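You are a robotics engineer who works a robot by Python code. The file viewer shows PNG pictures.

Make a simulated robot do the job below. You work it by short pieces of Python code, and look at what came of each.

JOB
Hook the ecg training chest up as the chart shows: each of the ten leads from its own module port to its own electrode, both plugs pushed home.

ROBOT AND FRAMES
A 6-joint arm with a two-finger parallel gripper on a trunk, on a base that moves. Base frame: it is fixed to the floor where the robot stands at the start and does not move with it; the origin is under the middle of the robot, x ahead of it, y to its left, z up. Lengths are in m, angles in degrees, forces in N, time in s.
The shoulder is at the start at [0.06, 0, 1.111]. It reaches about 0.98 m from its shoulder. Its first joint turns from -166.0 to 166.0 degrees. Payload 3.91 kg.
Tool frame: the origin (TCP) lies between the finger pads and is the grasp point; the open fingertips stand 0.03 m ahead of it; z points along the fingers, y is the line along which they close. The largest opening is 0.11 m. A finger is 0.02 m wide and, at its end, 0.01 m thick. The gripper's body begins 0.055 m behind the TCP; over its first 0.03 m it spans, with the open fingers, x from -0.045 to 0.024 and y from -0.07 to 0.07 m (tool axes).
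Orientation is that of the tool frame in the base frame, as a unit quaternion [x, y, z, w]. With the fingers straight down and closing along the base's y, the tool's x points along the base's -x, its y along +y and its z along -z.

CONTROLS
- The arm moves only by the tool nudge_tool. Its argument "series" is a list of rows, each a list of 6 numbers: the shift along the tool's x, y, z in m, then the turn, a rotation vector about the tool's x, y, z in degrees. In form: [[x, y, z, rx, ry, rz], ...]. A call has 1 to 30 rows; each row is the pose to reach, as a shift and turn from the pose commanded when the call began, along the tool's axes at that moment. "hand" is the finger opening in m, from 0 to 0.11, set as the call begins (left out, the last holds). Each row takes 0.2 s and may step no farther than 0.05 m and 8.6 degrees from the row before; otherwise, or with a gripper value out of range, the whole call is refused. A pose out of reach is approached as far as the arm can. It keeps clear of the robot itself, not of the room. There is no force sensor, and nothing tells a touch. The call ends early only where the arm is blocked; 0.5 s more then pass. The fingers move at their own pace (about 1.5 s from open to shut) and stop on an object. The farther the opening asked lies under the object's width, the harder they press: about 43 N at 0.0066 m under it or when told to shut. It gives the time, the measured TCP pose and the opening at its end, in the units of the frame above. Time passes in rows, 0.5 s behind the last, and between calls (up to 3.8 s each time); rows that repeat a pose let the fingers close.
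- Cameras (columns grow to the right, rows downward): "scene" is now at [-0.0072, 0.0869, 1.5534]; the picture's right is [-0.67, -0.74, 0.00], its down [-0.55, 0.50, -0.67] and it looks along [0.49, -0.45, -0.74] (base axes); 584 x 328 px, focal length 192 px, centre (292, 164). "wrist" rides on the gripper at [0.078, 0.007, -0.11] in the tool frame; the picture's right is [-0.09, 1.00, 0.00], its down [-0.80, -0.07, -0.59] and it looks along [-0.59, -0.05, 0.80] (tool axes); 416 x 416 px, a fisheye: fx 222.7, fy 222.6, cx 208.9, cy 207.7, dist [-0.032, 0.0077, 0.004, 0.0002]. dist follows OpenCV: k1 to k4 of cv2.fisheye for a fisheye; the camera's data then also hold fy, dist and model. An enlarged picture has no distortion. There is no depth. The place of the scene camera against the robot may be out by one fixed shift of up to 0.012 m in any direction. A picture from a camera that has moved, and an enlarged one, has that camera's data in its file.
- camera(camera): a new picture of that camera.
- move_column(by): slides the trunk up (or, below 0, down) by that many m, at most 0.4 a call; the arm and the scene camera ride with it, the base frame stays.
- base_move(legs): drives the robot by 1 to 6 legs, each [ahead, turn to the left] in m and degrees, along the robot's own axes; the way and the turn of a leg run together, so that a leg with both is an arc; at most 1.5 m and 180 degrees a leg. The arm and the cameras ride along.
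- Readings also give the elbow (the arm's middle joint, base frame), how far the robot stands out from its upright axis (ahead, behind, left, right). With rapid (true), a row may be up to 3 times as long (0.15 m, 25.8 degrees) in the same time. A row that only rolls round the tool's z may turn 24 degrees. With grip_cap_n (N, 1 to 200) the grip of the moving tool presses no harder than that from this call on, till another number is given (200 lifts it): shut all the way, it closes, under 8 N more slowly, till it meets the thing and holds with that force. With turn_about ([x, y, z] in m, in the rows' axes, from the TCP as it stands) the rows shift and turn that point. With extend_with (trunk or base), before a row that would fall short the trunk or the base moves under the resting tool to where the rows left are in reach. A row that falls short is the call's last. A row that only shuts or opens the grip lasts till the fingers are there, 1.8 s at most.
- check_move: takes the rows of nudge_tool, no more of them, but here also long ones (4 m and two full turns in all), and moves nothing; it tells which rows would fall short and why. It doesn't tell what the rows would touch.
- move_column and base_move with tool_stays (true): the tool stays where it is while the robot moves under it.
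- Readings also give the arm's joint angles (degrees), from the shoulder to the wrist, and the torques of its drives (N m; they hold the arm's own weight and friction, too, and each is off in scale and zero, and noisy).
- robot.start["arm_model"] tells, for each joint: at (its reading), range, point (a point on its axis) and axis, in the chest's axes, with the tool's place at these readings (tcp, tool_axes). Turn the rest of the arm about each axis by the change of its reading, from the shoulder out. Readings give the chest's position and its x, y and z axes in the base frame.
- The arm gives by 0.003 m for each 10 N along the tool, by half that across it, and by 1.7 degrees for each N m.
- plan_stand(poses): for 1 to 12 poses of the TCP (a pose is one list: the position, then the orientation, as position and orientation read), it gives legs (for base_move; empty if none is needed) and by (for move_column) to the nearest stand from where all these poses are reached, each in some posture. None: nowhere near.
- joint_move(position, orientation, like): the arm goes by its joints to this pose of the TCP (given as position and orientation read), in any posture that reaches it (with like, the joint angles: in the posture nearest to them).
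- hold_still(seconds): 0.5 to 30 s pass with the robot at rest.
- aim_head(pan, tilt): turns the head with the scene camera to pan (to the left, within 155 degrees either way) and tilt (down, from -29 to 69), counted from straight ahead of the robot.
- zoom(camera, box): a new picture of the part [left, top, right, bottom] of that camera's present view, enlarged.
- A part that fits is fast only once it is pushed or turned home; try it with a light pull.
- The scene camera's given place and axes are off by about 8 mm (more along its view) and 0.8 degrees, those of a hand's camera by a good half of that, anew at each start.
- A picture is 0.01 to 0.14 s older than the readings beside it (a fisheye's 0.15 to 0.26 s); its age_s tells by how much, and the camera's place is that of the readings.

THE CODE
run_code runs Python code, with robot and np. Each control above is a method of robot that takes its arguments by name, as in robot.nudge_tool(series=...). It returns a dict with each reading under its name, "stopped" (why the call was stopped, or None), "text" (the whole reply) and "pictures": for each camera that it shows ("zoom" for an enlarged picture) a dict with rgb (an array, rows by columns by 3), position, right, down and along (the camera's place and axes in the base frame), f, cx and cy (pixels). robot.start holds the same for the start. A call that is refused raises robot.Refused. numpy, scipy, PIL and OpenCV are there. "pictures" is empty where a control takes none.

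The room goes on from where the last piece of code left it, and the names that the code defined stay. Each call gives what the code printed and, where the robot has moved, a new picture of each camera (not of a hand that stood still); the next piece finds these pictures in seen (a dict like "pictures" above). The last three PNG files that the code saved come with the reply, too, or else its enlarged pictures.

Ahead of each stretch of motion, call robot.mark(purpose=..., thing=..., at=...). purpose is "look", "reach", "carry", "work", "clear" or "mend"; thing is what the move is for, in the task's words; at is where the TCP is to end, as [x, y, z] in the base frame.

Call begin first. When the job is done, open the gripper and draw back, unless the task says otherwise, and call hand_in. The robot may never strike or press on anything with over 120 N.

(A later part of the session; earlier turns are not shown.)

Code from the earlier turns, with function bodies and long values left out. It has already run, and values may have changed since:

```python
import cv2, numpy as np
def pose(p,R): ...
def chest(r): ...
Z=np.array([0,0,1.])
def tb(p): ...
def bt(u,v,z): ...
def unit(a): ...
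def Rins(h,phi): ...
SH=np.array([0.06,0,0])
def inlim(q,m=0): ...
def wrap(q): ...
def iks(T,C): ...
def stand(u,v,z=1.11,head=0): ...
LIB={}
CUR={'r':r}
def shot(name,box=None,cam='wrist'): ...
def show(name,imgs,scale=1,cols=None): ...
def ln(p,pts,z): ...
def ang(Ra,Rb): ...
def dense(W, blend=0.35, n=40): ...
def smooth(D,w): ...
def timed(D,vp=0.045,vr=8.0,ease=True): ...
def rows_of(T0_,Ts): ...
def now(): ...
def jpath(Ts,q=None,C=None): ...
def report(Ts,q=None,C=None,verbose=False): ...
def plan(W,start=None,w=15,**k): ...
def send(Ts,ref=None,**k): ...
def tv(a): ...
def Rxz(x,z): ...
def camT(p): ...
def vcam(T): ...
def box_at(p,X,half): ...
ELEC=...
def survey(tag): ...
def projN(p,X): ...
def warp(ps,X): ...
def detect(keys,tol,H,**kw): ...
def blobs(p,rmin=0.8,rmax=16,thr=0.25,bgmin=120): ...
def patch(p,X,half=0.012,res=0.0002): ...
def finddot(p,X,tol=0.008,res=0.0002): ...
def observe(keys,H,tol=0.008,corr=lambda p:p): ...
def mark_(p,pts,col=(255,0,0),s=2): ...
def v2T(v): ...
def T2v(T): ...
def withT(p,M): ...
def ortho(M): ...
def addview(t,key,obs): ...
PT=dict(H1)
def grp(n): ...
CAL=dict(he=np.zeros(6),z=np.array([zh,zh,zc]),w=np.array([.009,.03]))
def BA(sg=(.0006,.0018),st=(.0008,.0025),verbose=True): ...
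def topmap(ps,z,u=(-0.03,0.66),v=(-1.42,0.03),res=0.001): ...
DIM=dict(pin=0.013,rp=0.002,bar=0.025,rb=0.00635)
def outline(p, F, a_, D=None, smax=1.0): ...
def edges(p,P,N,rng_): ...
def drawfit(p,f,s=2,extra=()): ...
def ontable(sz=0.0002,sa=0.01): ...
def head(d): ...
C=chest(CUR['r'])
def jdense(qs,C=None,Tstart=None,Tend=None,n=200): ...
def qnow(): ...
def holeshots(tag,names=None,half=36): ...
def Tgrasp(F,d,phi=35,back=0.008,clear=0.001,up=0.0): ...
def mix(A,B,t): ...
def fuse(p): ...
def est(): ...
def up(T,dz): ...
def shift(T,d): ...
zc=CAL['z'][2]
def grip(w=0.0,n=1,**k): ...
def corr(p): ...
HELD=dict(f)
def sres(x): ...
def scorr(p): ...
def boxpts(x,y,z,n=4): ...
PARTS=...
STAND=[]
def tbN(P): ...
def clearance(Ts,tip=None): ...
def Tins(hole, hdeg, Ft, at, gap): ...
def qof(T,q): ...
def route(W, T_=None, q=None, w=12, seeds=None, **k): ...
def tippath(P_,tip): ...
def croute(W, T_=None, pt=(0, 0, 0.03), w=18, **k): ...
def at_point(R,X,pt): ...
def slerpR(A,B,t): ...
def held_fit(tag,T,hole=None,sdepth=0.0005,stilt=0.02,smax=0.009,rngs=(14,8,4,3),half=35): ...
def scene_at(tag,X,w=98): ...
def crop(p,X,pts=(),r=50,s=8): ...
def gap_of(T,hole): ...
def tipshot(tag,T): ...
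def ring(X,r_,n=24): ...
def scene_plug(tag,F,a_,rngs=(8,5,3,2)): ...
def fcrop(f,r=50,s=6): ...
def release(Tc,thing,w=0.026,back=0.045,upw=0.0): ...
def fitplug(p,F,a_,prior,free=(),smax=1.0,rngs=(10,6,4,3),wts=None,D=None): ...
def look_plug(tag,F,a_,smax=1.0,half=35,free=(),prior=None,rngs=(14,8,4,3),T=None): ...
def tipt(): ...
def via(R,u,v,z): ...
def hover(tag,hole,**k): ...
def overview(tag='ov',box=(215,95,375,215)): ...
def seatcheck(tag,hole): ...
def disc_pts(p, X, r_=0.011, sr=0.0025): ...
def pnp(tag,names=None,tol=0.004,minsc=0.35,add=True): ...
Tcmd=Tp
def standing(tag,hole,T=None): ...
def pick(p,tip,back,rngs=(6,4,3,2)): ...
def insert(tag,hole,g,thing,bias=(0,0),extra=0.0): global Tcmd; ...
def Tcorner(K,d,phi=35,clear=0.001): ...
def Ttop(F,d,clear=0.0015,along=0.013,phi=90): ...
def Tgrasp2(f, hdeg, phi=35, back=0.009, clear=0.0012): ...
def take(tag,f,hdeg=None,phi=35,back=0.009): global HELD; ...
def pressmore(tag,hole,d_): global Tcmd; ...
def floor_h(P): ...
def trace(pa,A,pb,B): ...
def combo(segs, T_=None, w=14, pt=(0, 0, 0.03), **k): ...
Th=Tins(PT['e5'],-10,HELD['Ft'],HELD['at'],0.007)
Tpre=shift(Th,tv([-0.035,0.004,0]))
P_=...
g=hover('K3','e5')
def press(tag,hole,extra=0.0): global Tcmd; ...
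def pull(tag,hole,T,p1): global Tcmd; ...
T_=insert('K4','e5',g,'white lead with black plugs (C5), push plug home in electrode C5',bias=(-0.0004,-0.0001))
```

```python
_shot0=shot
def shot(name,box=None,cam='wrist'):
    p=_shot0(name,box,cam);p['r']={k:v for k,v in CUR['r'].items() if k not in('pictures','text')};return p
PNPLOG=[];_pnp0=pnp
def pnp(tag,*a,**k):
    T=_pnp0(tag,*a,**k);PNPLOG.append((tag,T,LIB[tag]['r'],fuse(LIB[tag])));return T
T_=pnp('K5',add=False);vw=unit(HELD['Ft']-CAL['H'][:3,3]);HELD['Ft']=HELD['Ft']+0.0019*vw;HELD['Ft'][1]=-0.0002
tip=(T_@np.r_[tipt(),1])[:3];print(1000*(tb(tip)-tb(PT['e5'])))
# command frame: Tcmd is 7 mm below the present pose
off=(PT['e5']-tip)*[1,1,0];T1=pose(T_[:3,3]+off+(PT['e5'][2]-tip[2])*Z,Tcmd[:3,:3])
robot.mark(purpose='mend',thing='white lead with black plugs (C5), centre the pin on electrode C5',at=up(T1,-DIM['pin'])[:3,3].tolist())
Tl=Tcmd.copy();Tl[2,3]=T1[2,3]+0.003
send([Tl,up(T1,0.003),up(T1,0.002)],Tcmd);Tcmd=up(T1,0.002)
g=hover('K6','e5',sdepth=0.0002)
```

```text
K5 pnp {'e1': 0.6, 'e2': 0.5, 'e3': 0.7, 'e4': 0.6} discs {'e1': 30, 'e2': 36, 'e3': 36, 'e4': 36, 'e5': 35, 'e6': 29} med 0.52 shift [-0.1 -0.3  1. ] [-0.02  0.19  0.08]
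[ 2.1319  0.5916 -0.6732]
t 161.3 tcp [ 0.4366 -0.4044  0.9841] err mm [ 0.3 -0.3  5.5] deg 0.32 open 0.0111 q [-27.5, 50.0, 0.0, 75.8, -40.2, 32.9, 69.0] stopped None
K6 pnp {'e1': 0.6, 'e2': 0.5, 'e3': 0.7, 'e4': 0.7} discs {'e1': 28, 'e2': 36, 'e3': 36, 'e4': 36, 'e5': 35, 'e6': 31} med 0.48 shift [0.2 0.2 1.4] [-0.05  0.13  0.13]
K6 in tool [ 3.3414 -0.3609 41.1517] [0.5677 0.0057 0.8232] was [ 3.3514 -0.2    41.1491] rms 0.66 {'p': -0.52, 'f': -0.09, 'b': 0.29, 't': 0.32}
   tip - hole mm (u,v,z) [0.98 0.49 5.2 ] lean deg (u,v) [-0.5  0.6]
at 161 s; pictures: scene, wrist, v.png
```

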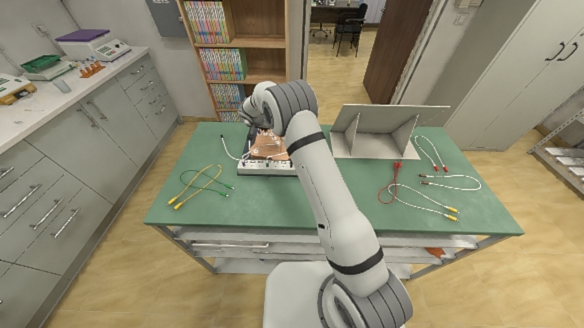

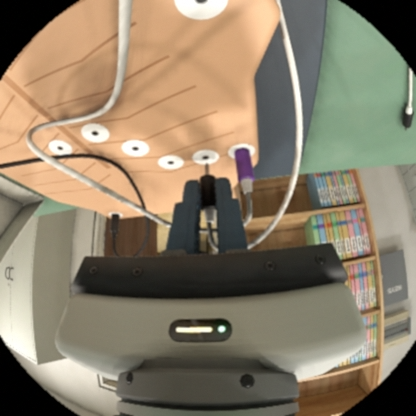

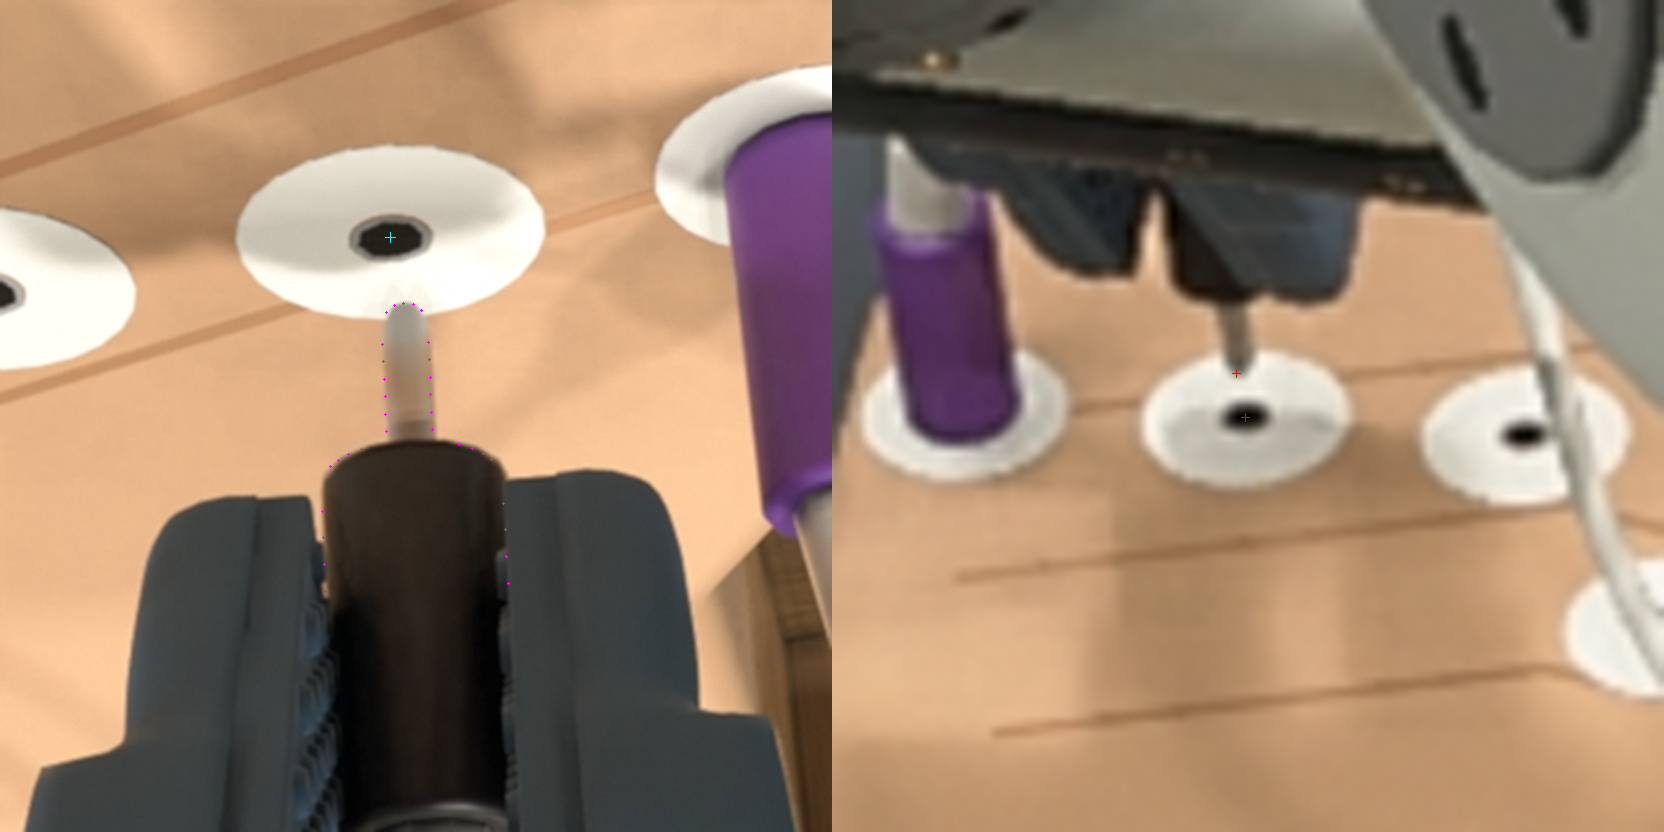

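```python
T_=insert('K7','e5',g,'white lead with black plugs (C5), push plug home in electrode C5',bias=(-0.0002,-0.0004),extra=0.002)
```

```text
t 162.8 tcp [ 0.4362 -0.4044  0.9715] err mm [-0.1  0.1  1.7] deg 0.54 open 0.0111 q [-27.6, 50.7, 0.0, 76.5, -42.2, 31.6, 71.3] stopped None
K7a pnp {'e1': 0.8, 'e2': 0.7, 'e3': 0.6, 'e4': 0.6} discs {'e1': 31, 'e2': 36, 'e3': 36, 'e4': 36, 'e5': 32, 'e6': 30} med 0.46 shift [ 0.  -0.9 -0.9] [-0.01  0.05  0.19]
   short of cmd mm [-0.1  0.1  1.6] front - hole [ 0.11 -0.28  8.63] tq [1.11, -21.71, 0.02, -5.58, 0.03, 0.54, -0.16]
t 164.2 tcp [ 0.4359 -0.4046  0.9618] err mm [-0.5 -0.1 19.8] deg 2.10 open 0.0112 q [-27.8, 51.9, 0.0, 77.1, -46.8, 29.9, 76.1] stopped None
K7b pnp {'eL': 0.8, 'e1': 0.6, 'e2': 0.4, 'e3': 0.4, 'e4': 0.8} discs {'eL': 24, 'e1': 36, 'e2': 36, 'e3': 36, 'e4': 30, 'e6': 31} med 0.51 shift [1.6 0.2 0.9] [ 0.03 -0.01  0.11]
   short of cmd mm [-1.1  0.4 17.8] front - hole [ 0.12 -0.12 -2.36] tq [-0.24, -4.02, 0.07, 6.46, 2.02, 0.65, -0.11]
t 165.0 tcp [ 0.4352 -0.4061  0.9609] err mm [-1.1 -1.6 -1.9] deg 0.54 open 0.0111 q [-27.6, 51.4, 0.0, 76.9, -43.5, 30.8, 72.7] stopped None
K7c pnp {'eL': 0.3, 'e1': 0.6, 'e2': 0.6, 'e3': 0.6, 'e4': 0.5} discs {'eL': 24, 'e1': 36, 'e2': 36, 'e3': 36, 'e4': 30, 'e6': 31} med 0.57 shift [ 0.4 -0.2  0.9] [-0.02 -0.4   0.09]
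   short of cmd mm [-0.5  0.4 -2.6] front - hole [-0.01 -0.08 -2.41] tq [1.68, -24.22, 0.21, -6.28, -0.23, 0.9, -0.07]
at 165 s; pictures: scene, wrist, v.png
```

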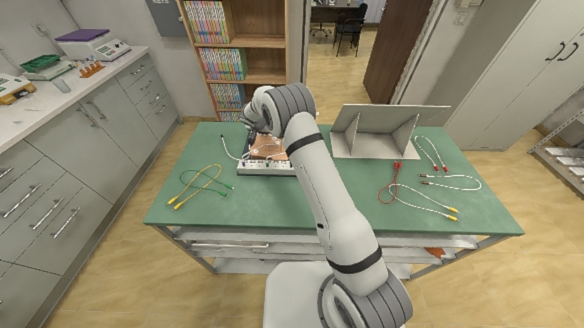

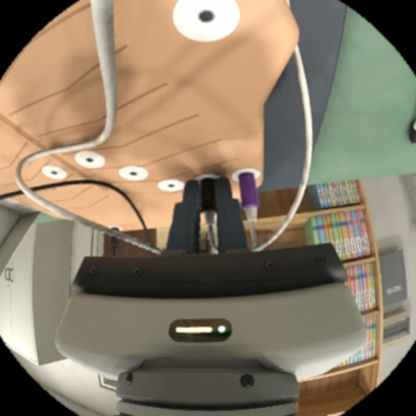

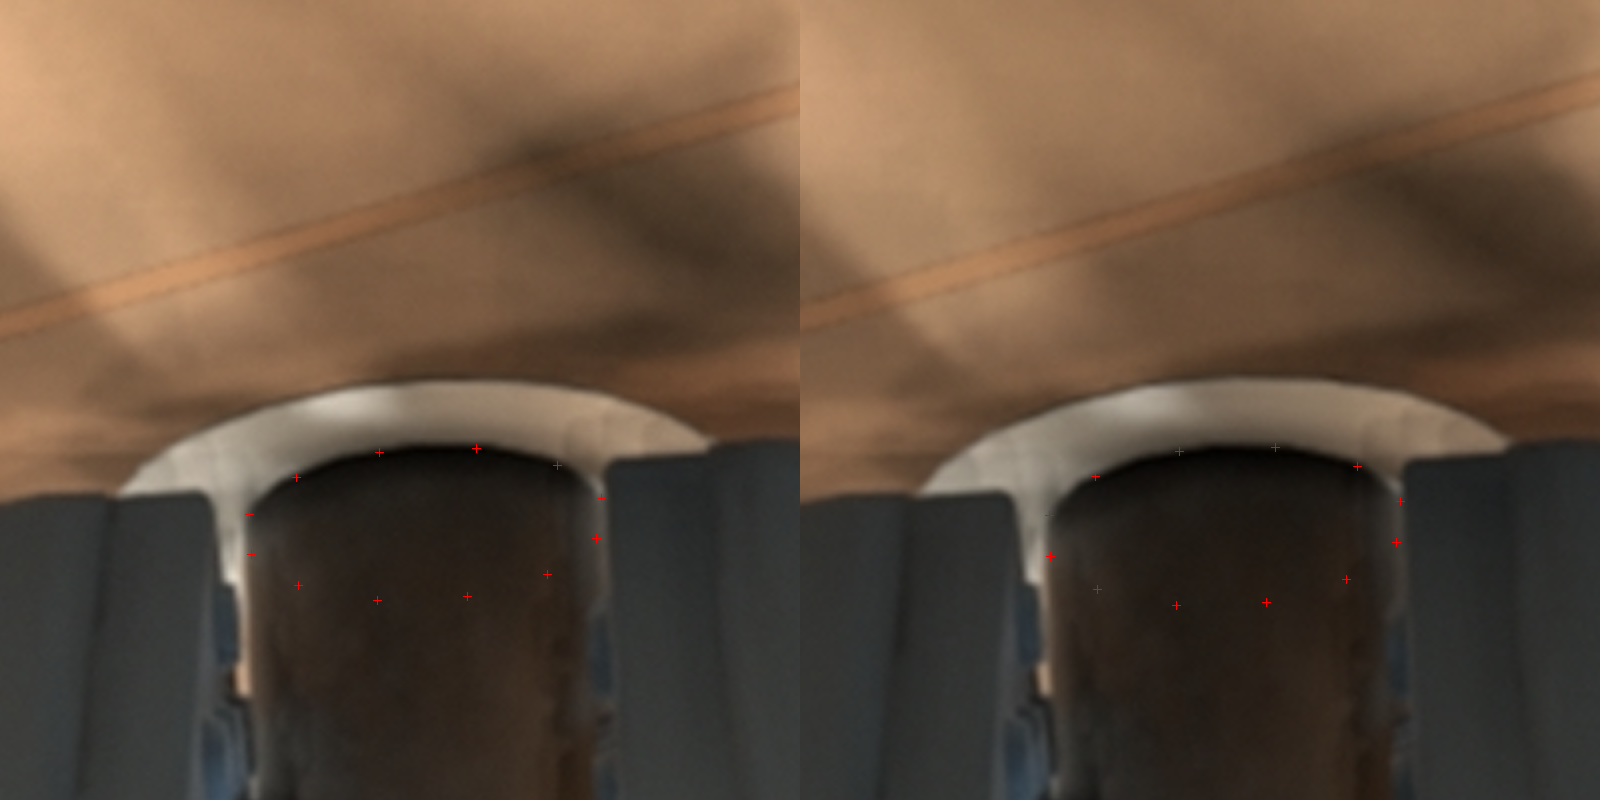

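```python
Tr=release(Tcmd,'white lead with black plugs (C5), plug in electrode C5',w=0.018,back=0.05)
f=standing('K8','e5');ov=overview(box=(195,110,375,240))
sp=scene_at('S29',bt(0.45,-0.2,zc));show('v',[sp],2)
```

```text
t 166.4 tcp [ 0.406  -0.3998  1.0046] err mm [-2.8  0.   0.4] deg 0.31 open 0.0179 q [-29.1, 45.1, 0.0, 81.8, -41.4, 32.9, 71.6] stopped None
K8 pnp {'eL': 0.8, 'e1': 5.4, 'e2': 0.5, 'e3': 0.5, 'e4': 0.8} discs {'eL': 36, 'e1': 25, 'e2': 36, 'e3': 36, 'e4': 36, 'e5': 27, 'e6': 31} med 0.56 shift [-0.7 -1.   3. ] [-0.07 -0.07  0.19]
e5 front mm [-0.16  0.03  0.12] rear z 23.84 lean [0.3 0.1]
at 166 s; pictures: scene, wrist, v2.png, v.png
```

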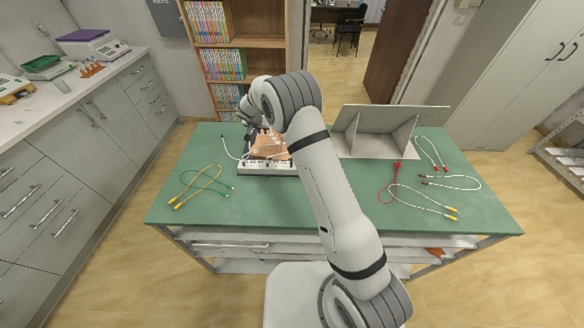

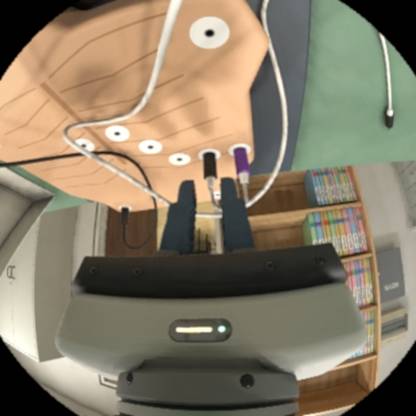

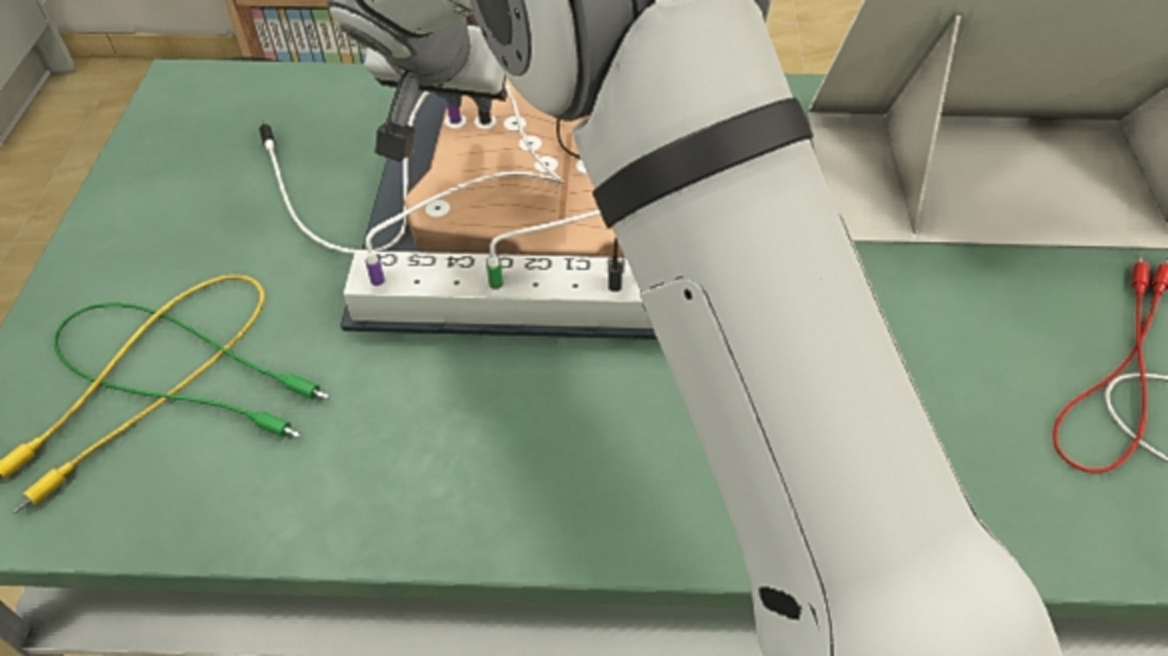

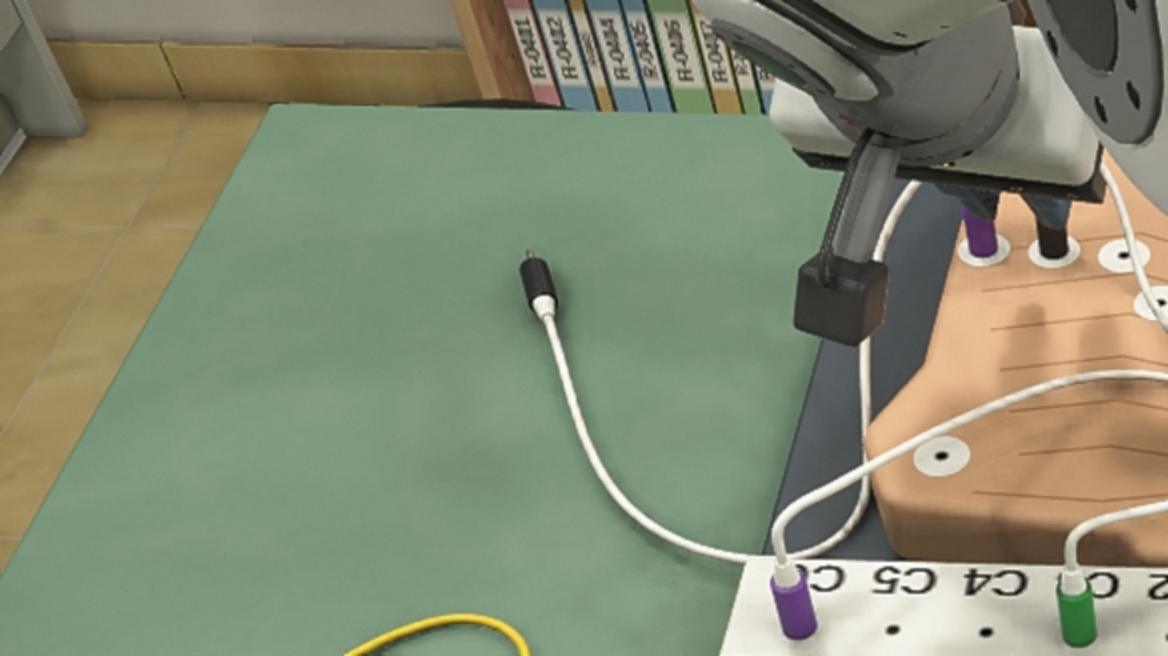

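```python
import inspect
ov=overview('ov',(195,110,375,240))
f=pick(sp,(529/2,251/2),(543/2,300/2));print(tb(f['F']),head(f['a']),f['rms'])
show('v',[drawfit(sp,f)])
```

```text
[ 0.4881 -0.1668  0.8856] 23.885644314739093 0.21303250254315562
at 166 s; pictures: v2.png, v.png
```

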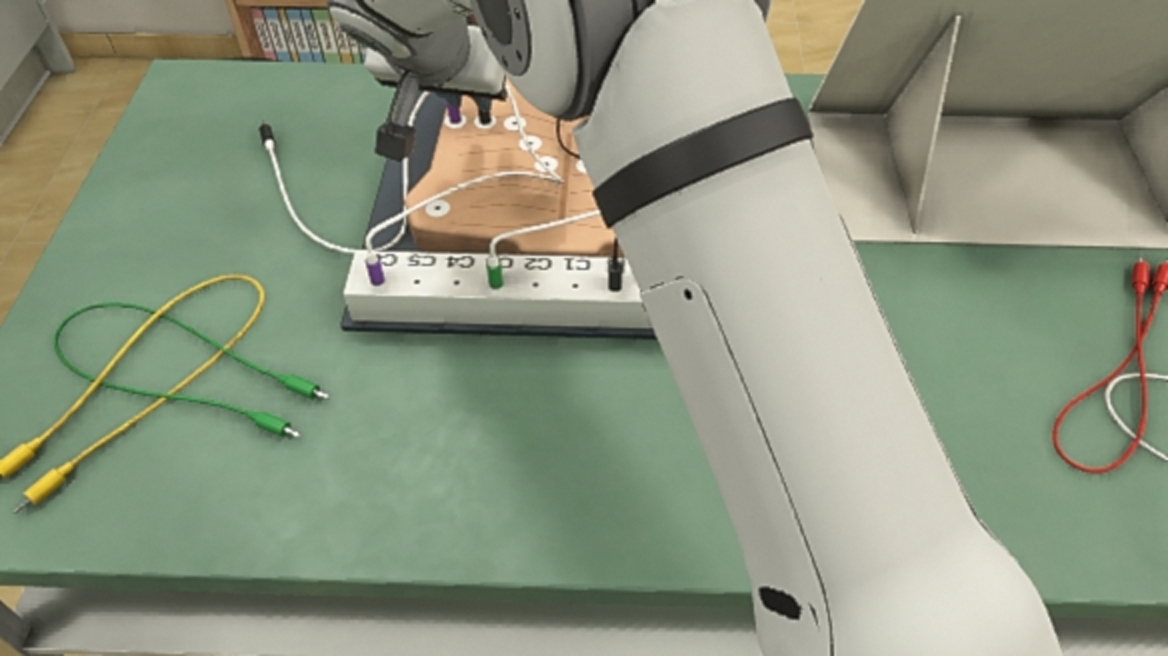

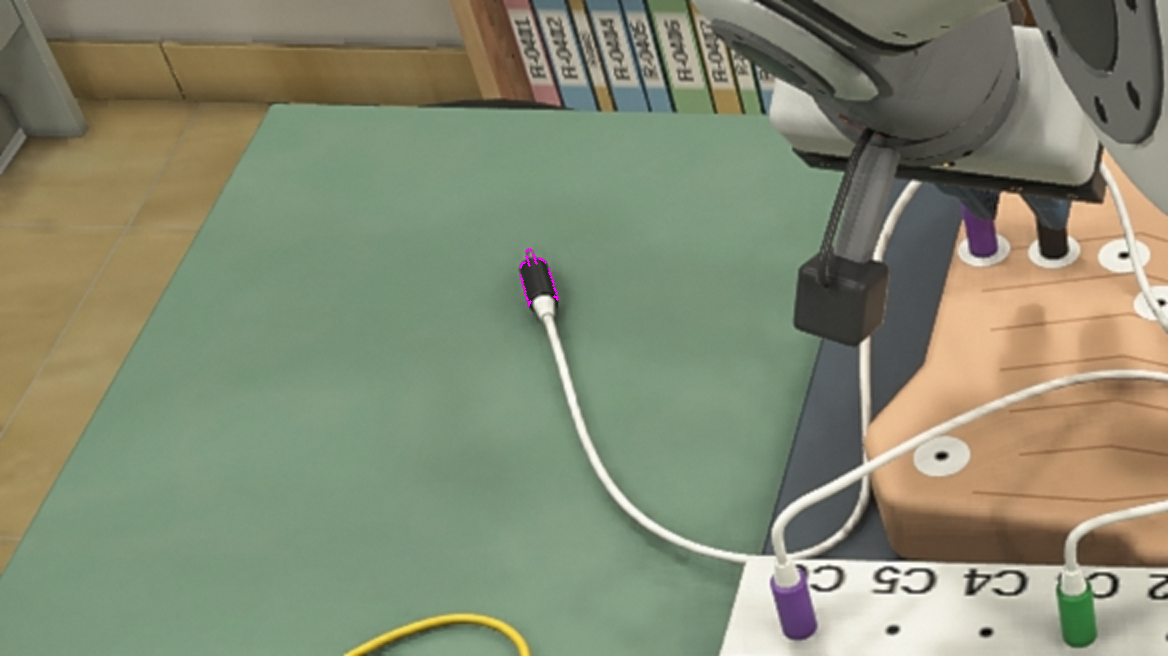

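```python
fk5=f
Tg=Tgrasp2(f,head(f['a']));Tpre=up(Tg,0.028)
C=chest(CUR['r']);print(np.round(iks(Tpre,C)).astype(int))
T_=est();print(tb(T_[:3,3]),tb(Tpre[:3,3]))
W1=up(shift(T_,-0.02*T_[:3,2]),0.04)
for seed in [[-39,60,0,60,-85,17,-82]]:
    qb=qof(Tpre,np.array(seed,float));print(qb)
    for W,s in [([W1,up(Tpre,0.06),Tpre],[None,qb,qb]),([up(Tpre,0.10),Tpre],[qb,qb])]:
        P_,T_=route(W,T_,seeds=s);report(P_,verbose=True);print(clearance(P_))
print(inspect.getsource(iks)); print(PARTS.keys())
```

```text
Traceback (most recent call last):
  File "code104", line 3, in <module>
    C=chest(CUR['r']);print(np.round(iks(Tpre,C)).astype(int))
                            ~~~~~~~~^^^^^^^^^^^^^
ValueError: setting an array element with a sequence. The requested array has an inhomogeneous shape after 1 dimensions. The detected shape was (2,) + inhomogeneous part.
at 166 s; pictures: none, as the robot has not moved
```

```python
print(PARTS.keys())
print(iks(Tpre,C))
T_=est();print(tb(T_[:3,3]),tb(Tpre[:3,3]))
W1=up(shift(T_,-0.02*T_[:3,2]),0.04)
for seed in [[-39,60,0,60,-85,17,-82]]:
    qb=qof(Tpre,np.array(seed,float));print(qb)
    for W,s in [([W1,up(Tpre,0.06),Tpre],[None,qb,qb]),([up(Tpre,0.10),Tpre],[qb,qb])]:
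        P_,T_=route(W,T_,seeds=s);report(P_,verbose=True);print(clearance(P_))
```

```text
dict_keys(['body', 'shell', 'cam', 'wrist'])
([array([-37.9913,  68.0736,   0.    ,  56.0263, -81.5809,  12.8425, -89.5488]), array([-37.9924,  68.0832,   0.    ,  55.9878,  98.5054, -12.8493,  90.3631])], np.float64(0.7152691266103842))
[ 0.4072 -0.3998  1.0046] [ 0.4557 -0.1811  0.9329]
[-37.9913  68.0738   0.      56.0258 -81.5784  12.8426 -89.5513]
30 rows; lim ok True ikerr 0.0000 maxstep [ 1  3  0  1 10  3 10] end [-38  68   0  56 -82  13 -90]
[ 0.4036 -0.3998  1.0265] [-29  43   0  82 -40  35  70]
[ 0.3958 -0.395   1.0609] [-30  40   0  81 -37  37  64]
[ 0.3961 -0.3864  1.0617] [-31  41   0  81 -37  37  57]
[ 0.3982 -0.3779  1.0623] [-31  41   0  80 -38  36  50]
[ 0.4008 -0.3695  1.0628] [-31  42   0  79 -38  35  43]
[ 0.4038 -0.361   1.0634] [-32  42   0  79 -39  35  35]
[ 0.4069 -0.3525  1.0639] [-32  43   0  78 -39  34  28]
[ 0.4101 -0.344   1.0643] [-33  43   0  77 -40  33  21]
[ 0.4134 -0.3355  1.0646] [-33  44   0  76 -41  32  14]
[ 0.4166 -0.327   1.0649] [-33  44   0  75 -41  31   7]
[ 0.4198 -0.3185  1.0651] [-34  45   0  74 -42  31   0]
[ 0.4229 -0.31    1.0651] [-34  46   0  73 -42  30  -7]
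[ 0.426  -0.3014  1.065 ] [-34  47   0  72 -43  29 -14]
[ 0.4289 -0.2929  1.0647] [-35  47   0  71 -44  28 -21]
[ 0.4318 -0.2844  1.0642] [-35  48   0  70 -45  27 -28]
[ 0.4345 -0.2758  1.0635] [-35  49   0  69 -46  26 -35]
[ 0.4371 -0.2673  1.0625] [-35  50   0  68 -46  25 -42]
[ 0.4396 -0.2588  1.0612] [-36  50   0  67 -47  24 -49]
[ 0.4419 -0.2504  1.0596] [-36  51   0  66 -48  23 -55]
[ 0.4441 -0.2419  1.0575] [-36  52   0  65 -49  22 -62]
[ 0.4461 -0.2335  1.0549] [-36  53   0  64 -51  21 -69]
[ 0.448  -0.2252  1.0516] [-37  54   0  63 -52  20 -75]
[ 0.4497 -0.217   1.0475] [-37  55   0  62 -53  19 -82]
[ 0.4513 -0.2088  1.0424] [-37  56   0  61 -55  18 -88]
[ 0.4527 -0.2009  1.0357] [-37  57   0  60 -56  17 -94]
[ 0.4539 -0.1931  1.0265] [-38  59   0  59 -58  16 -99]
[ 0.455  -0.1859  1.0128] [ -38   61    0   58  -61   15 -104]
[ 0.456  -0.1808  0.9817] [ -38   64    0   57  -67   14 -105]
[ 0.4563 -0.1807  0.9484] [-38  67   0  56 -77  13 -95]
[ 0.4557 -0.1811  0.9329] [-38  68   0  56 -82  13 -90]
{'body': (48, 29), 'shell': (79, 29), 'cam': (125, 0), 'wrist': (87, 29)}
30 rows; lim ok True ikerr 0.0000 maxstep [ 0  4  0  1 12  2 12] end [-38  68   0  56 -82  13 -90]
[ 0.4088 -0.3963  1.0074] [-29  45   0  81 -42  33  68]
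[ 0.4119 -0.3892  1.0131] [-30  45   0  80 -42  32  60]
[ 0.4148 -0.3821  1.0187] [-30  45   0  80 -42  32  53]
[ 0.4177 -0.3749  1.0243] [-30  46   0  79 -42  32  45]
[ 0.4205 -0.3677  1.0299] [-31  46   0  78 -42  31  37]
[ 0.4232 -0.3604  1.0355] [-31  46   0  77 -42  31  29]
[ 0.4258 -0.353   1.0409] [-31  46   0  76 -42  30  22]
[ 0.4283 -0.3456  1.0463] [-31  46   0  75 -42  30  14]
[ 0.4307 -0.338   1.0516] [-32  46   0  75 -42  29   6]
[ 0.4329 -0.3304  1.0568] [-32  46   0  74 -42  29  -1]
[ 0.4351 -0.3227  1.0618] [-32  46   0  73 -42  29  -9]
[ 0.4371 -0.3149  1.0666] [-33  47   0  72 -42  28 -17]
[ 0.4391 -0.307   1.0713] [-33  47   0  71 -43  28 -24]
[ 0.4409 -0.2989  1.0757] [-33  47   0  70 -43  27 -32]
[ 0.4426 -0.2908  1.0799] [-34  47   0  69 -43  26 -39]
[ 0.4442 -0.2825  1.0837] [-34  48   0  68 -43  26 -47]
[ 0.4457 -0.2741  1.0871] [-34  48   0  67 -43  25 -54]
[ 0.4471 -0.2656  1.09  ] [-35  49   0  66 -44  25 -62]
[ 0.4484 -0.2568  1.0923] [-35  49   0  65 -44  24 -69]
[ 0.4497 -0.2479  1.0939] [-36  50   0  64 -44  23 -76]
[ 0.4508 -0.2388  1.0946] [-36  51   0  63 -45  23 -83]
[ 0.4518 -0.2294  1.094 ] [-36  51   0  62 -46  22 -91]
[ 0.4527 -0.2198  1.0917] [-37  52   0  61 -46  21 -97]
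[ 0.4536 -0.2098  1.0871] [ -37   53    0   60  -47   20 -104]
[ 0.4544 -0.1996  1.0785] [ -37   55    0   59  -48   19 -110]
[ 0.4552 -0.1891  1.0623] [ -38   57    0   58  -50   18 -116]
[ 0.456  -0.1807  1.0255] [ -38   60    0   57  -55   16 -118]
[ 0.4577 -0.1802  0.9814] [ -38   64    0   56  -67   14 -107]
[ 0.4569 -0.1808  0.9483] [-38  67   0  56 -77  13 -95]
[ 0.4557 -0.1811  0.9329] [-38  68   0  56 -82  13 -90]
{'body': (48, 29), 'shell': (79, 29), 'cam': (105, 0), 'wrist': (87, 29)}
at 166 s; pictures: none, as the robot has not moved
```

```python
qb=qof(Tpre,np.array([-39,60,0,60,-85,17,-82.]))
P_,T_=route([W1,up(Tpre,0.06),Tpre],T_,seeds=[None,qb,qb])
robot.mark(purpose='reach',thing='C5 lead: module plug',at=Tg[:3,3].tolist())
send(P_,T_,hand=0.03)
f=look_plug('k1',fk5['F'],fk5['a'],rngs=(25,14,8,4,3));show('v',[drawfit(f['p'],f),mark_(LIB['k1'],[],s=2)])
```

```text
t 173.0 tcp [ 0.4578 -0.1821  0.9311] err mm [ 2.1 -1.  -1.8] deg 0.13 open 0.0299 q [-37.8, 68.1, 0.0, 55.9, -81.5, 12.8, -89.8] stopped None
k1 pnp {} discs {} med 0.00 shift [0. 0. 0.] [0. 0. 0.]
k1 F [ 0.4878 -0.1657  0.8856] head 23.9 az -0.000 rms 0.67 {'t': 0.02, 'f': -0.06, 'b': -0.82, 'r': -0.83, 'p': -0.49} {} in tool [-18.7193  -3.9677  53.0218] [ 0.5719 -0.      0.8203] corner 27.6
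at 173 s; pictures: scene, wrist, v.png
```

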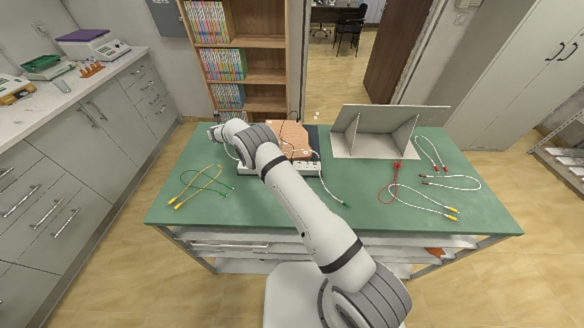

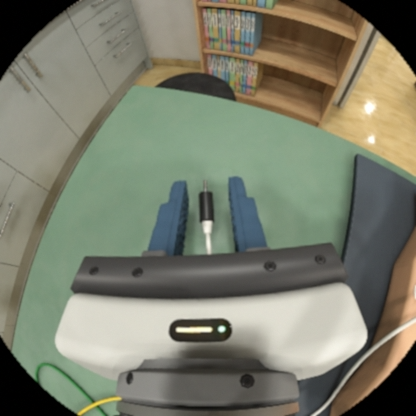

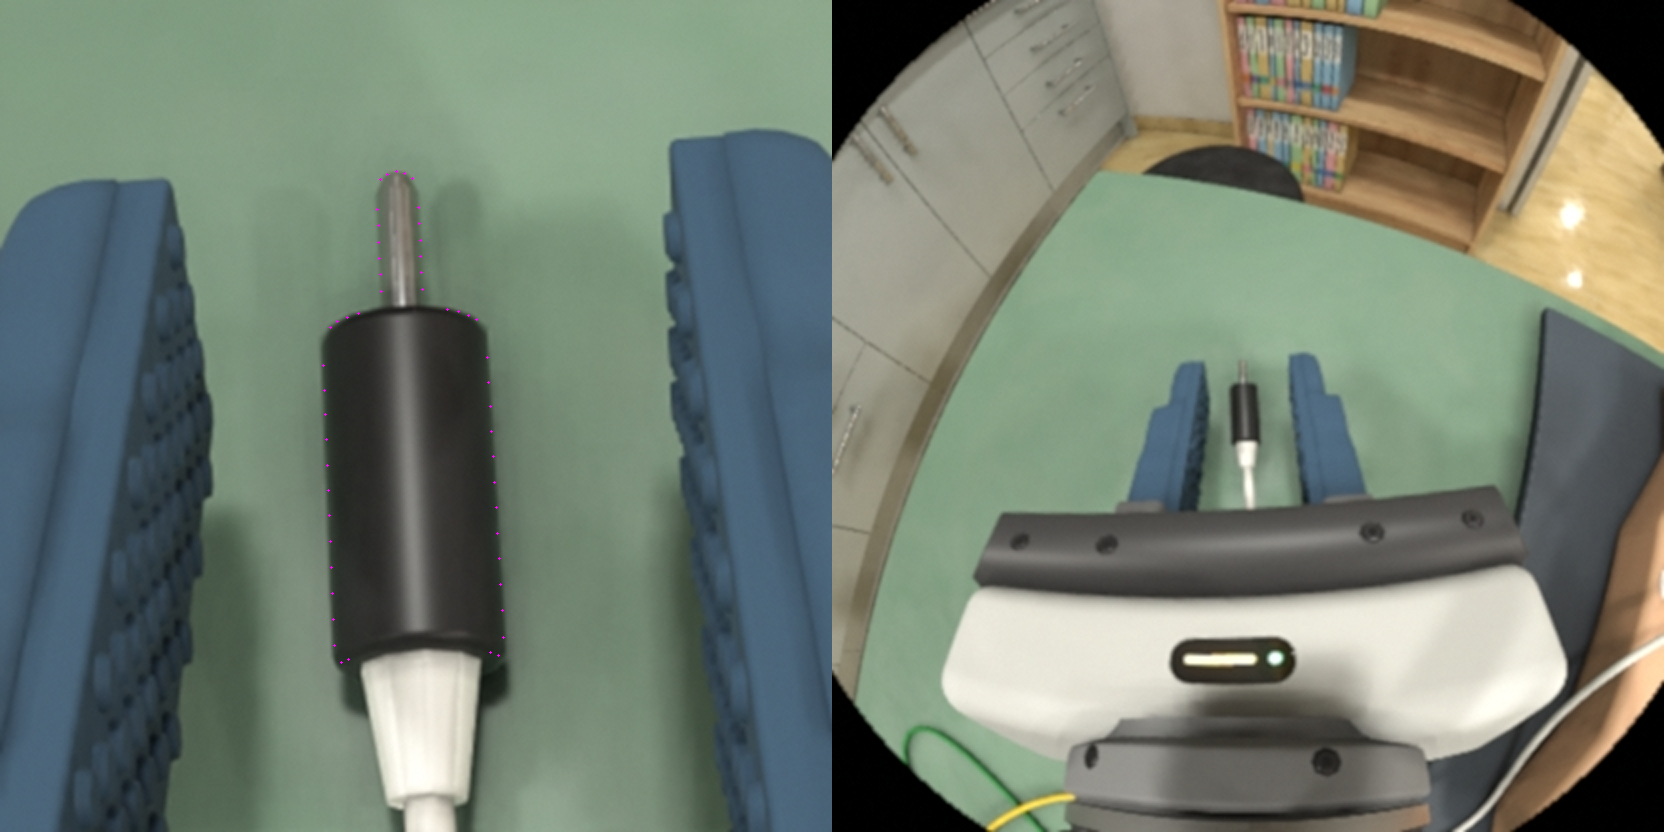

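```python
g=take('k2',f);show('v',[drawfit(g['p'],g),mark_(LIB['k2'],[],s=2)])
C=chest(CUR['r'])
for h in (0,20,35,45,60):
    Ti=Tins(PT['C5'],h,HELD['Ft'],HELD['at'],0.010);print(h,[np.round(x).astype(int) for x in iks(Ti,C)[0]],clearance([Ti,up(Ti,-0.024)]))
```

```text
t 174.1 tcp [ 0.453  -0.1795  0.9063] err mm [-2.4  0.5  1.4] deg 0.11 open 0.0299 q [-38.3, 70.3, 0.0, 55.5, -89.2, 13.1, -81.6] stopped None
t 174.9 open 0.0114 tcp [ 0.4534 -0.1795  0.9058] None
k2 pnp {} discs {} med 0.00 shift [0. 0. 0.] [0. 0. 0.]
k2 F [ 0.4879 -0.165   0.8856] head 23.7 az -0.000 rms 0.33 {'p': -0.2, 'f': 0.07, 'b': -0.85, 't': 0.07} {} in tool [ 3.7479 -0.2497 41.5524] [ 0.5721 -0.0001  0.8202] corner 2.6
0 [array([-42,  31,   0, 114, -71,  24, 107]), array([-42,  31,   0, 114, 109, -24, -73])] {'body': (107, 1), 'shell': (137, 1), 'cam': (107, 1), 'wrist': (149, 1)}
20 [array([-37,  29,   0, 118, -93,  10, 109]), array([-37,  29,   0, 118,  87, -10, -71])] {'body': (62, 1), 'shell': (122, 1), 'cam': (107, 1), 'wrist': (149, 1)}
35 [array([-32,  28,   0, 119, -16,  -3,  15]), array([ -32,   28,    0,  119,  164,    3, -165])] {'body': (46, 1), 'shell': (85, 1), 'cam': (107, 1), 'wrist': (149, 1)}
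45 [array([ -29,   28,    0,  119,   99,    8, -111]), array([-29,  28,   0, 119, -81,  -8,  69])] {'body': (46, 1), 'shell': (78, 1), 'cam': (107, 1), 'wrist': (147, 1)}
60 [array([ -25,   30,    0,  116,   79,   19, -106]), array([ -25,   30,    0,  116, -101,  -19,   74])] {'body': (38, 1), 'shell': (72, 1), 'cam': (107, 1), 'wrist': (109, 1)}
at 175 s; pictures: scene, wrist, v.png
```

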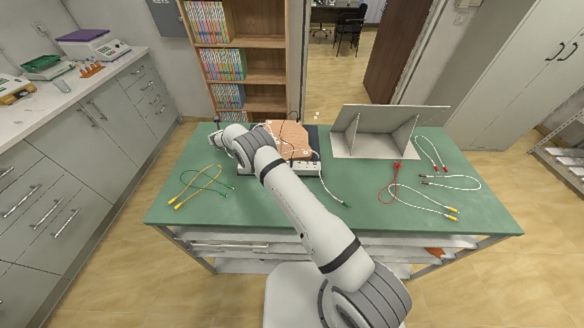

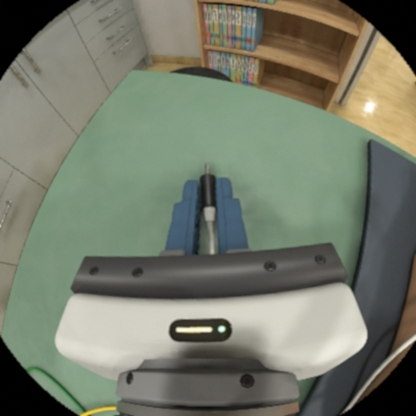

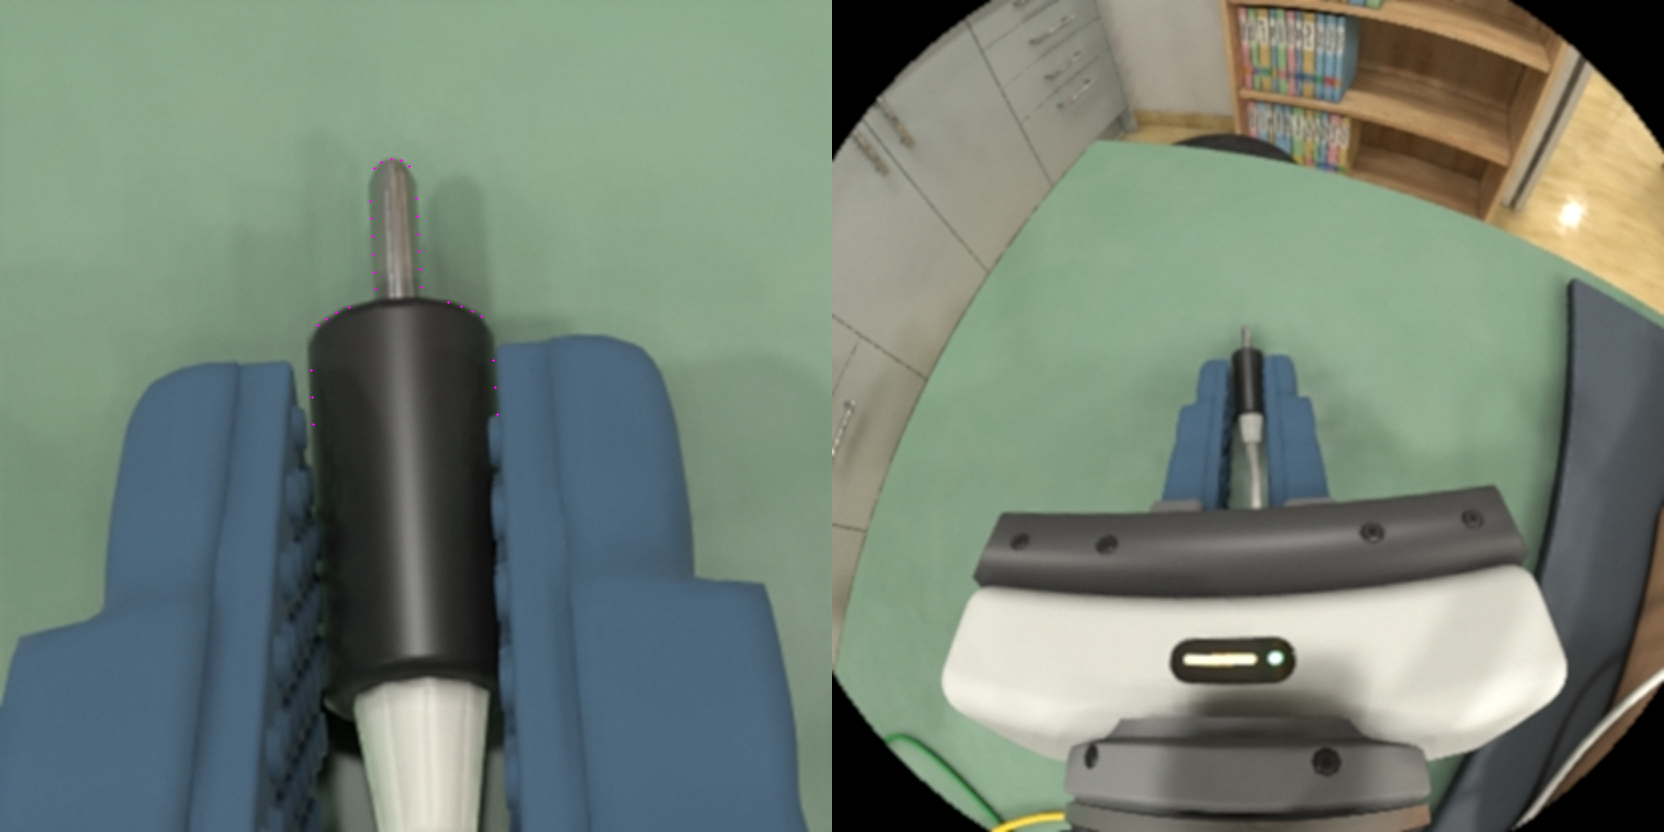

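```python
print('h at e5',head(Tcmd[:3,2]))
T_=est()
def carryplan(hole,h,T_,mid=None,seed=None,lift=0.05,drop=0.05,gap=0.010,vr=8,verbose=True):
    Th=Tins(PT[hole],h,HELD['Ft'],HELD['at'],gap)
    P_,T_=combo([('c',[up(T_,lift)]),('j',up(Th,drop),seed),('c',[Th])],T_,vr=vr)
    Q=report(P_);print(clearance(P_,tipt()))
    if verbose:
        for T,q in zip(P_,Q):print(tb((T@np.r_[HELD['Ft'],1])[:3]),np.round(tb(T[:3,:3]@HELD['at']+bt(0,0,0))-tb(bt(0,0,0)),2),np.round(q).astype(int))
    return P_,Th
P_,Th=carryplan('C5',20,T_,seed=np.array([-37,25,0,118,-70,10,90.]),lift=0.07,drop=0.06)
```

```text
h at e5 -9.672294979011452
27 rows; lim ok True ikerr 0.0000 maxstep [ 0  5  0  4 22  2 23] end [-37  29   0 118 -93  10 109]
{'body': (42, 14), 'shell': (58, 12), 'cam': (99, 16), 'wrist': (82, 0), 'tip': (10, 26)}
[ 0.4879 -0.165   0.9077] [ 0.92  0.4  -0.  ] [-38  69   0  56 -83  13 -88]
[ 0.4853 -0.1674  0.9511] [ 0.92  0.38 -0.  ] [-38  64   0  58 -72  14 -97]
[ 0.4752 -0.1766  0.9588] [ 0.95  0.31 -0.03] [-38  61   0  62 -74  14 -87]
[ 0.465  -0.1858  0.9612] [ 0.97  0.23 -0.06] [-38  59   0  66 -76  13 -77]
[ 0.4548 -0.1951  0.9637] [ 0.98  0.16 -0.09] [-38  57   0  70 -78  13 -67]
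[ 0.4445 -0.2043  0.966 ] [ 0.99  0.08 -0.14] [-38  55   0  73 -80  13 -57]
[ 0.4342 -0.2135  0.9684] [ 0.98  0.01 -0.19] [-38  53   0  76 -81  13 -48]
[ 0.4238 -0.2227  0.9707] [ 0.97 -0.06 -0.24] [-38  51   0  79 -82  13 -39]
[ 0.4134 -0.2319  0.9729] [ 0.95 -0.12 -0.3 ] [-38  49   0  82 -82  13 -31]
[ 0.4029 -0.241   0.9752] [ 0.92 -0.18 -0.36] [-38  47   0  85 -82  12 -23]
[ 0.3923 -0.2501  0.9774] [ 0.88 -0.23 -0.43] [-38  45   0  87 -82  12 -15]
[ 0.3817 -0.2591  0.9796] [ 0.83 -0.27 -0.49] [-38  44   0  90 -81  12  -8]
[ 0.3711 -0.2681  0.9819] [ 0.77 -0.3  -0.56] [-38  42   0  92 -81  12  -1]
[ 0.3604 -0.277   0.9841] [ 0.71 -0.33 -0.62] [-38  40   0  95 -80  12   6]
[ 0.3497 -0.2859  0.9863] [ 0.65 -0.34 -0.68] [-38  38   0  97 -78  12  13]
[ 0.3389 -0.2947  0.9886] [ 0.58 -0.35 -0.74] [-38  37   0  99 -77  12  19]
[ 0.3282 -0.3034  0.9909] [ 0.51 -0.34 -0.79] [-37  35   0 101 -75  12  25]
[ 0.3174 -0.3121  0.9932] [ 0.44 -0.33 -0.84] [-37  34   0 103 -73  12  31]
[ 0.3066 -0.3206  0.9955] [ 0.36 -0.31 -0.88] [-37  32   0 105 -71  12  37]
[ 0.2958 -0.3292  0.9979] [ 0.29 -0.27 -0.92] [-37  30   0 107 -68  12  43]
[ 0.2851 -0.3376  1.0004] [ 0.22 -0.23 -0.95] [-37  29   0 109 -66  12  48]
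[ 0.2743 -0.3461  1.0028] [ 0.16 -0.19 -0.97] [-37  27   0 111 -63  12  53]
[ 0.2637 -0.3544  1.0053] [ 0.1  -0.13 -0.99] [-37  25   0 113 -60  12  58]
[ 0.253  -0.3628  1.0079] [ 0.05 -0.07 -1.  ] [-37  24   0 115 -57  13  63]
[ 0.2425 -0.371   0.9994] [ 0.   -0.01 -1.  ] [-37  23   0 117 -60  12  74]
[ 0.2413 -0.3719  0.9663] [ 0.  0. -1.] [-37  27   0 118 -82  10  97]
[ 0.2413 -0.3719  0.9508] [-0.  0. -1.] [-37  29   0 118 -93  10 109]
at 175 s; pictures: none, as the robot has not moved
```

```python
P_,Th=carryplan('C5',18,T_,seed=np.array([-37,25,0,118,-70,10,90.]),lift=0.085,drop=0.085,verbose=False)
robot.mark(purpose='carry',thing='C5 lead: module plug',at=Th[:3,3].tolist())
send(P_,T_);g=hover('k3','C5')
```

```text
28 rows; lim ok True ikerr 0.0000 maxstep [ 0  4  0  4 19  3 20] end [-37  29   0 118 -90  12 108]
{'body': (44, 0), 'shell': (75, 0), 'cam': (131, 27), 'wrist': (82, 0), 'tip': (10, 27)}
t 181.0 tcp [ 0.2192 -0.3772  0.9882] err mm [-2.3  0.8  1.2] deg 0.59 open 0.0114 q [-37.5, 28.3, 0.0, 118.1, -85.9, 11.7, 103.4] stopped None
k3 pnp {'C1': 0.2, 'C2': 0.5, 'C4': 0.3, 'C5': 0.7, 'eR': 0.3, 'e1': 0.2, 'e3': 0.5, 'e4': 0.3} discs {'eL': 16} med 0.35 shift [ 1.  -0.   1.1] [ 0.09 -0.04  0.1 ]
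k3 in tool [ 3.7028 -0.4999 41.5206] [0.5678 0.024  0.8228] was [ 3.7479 -0.2497 41.5524] rms 0.60 {'p': -0.77, 'f': -0.07, 'b': 0.43, 't': 0.3}
   tip - hole mm (u,v,z) [-2.16  0.51  9.92] lean deg (u,v) [-0.6  1.3]
at 181 s; pictures: scene, wrist, v.png
```

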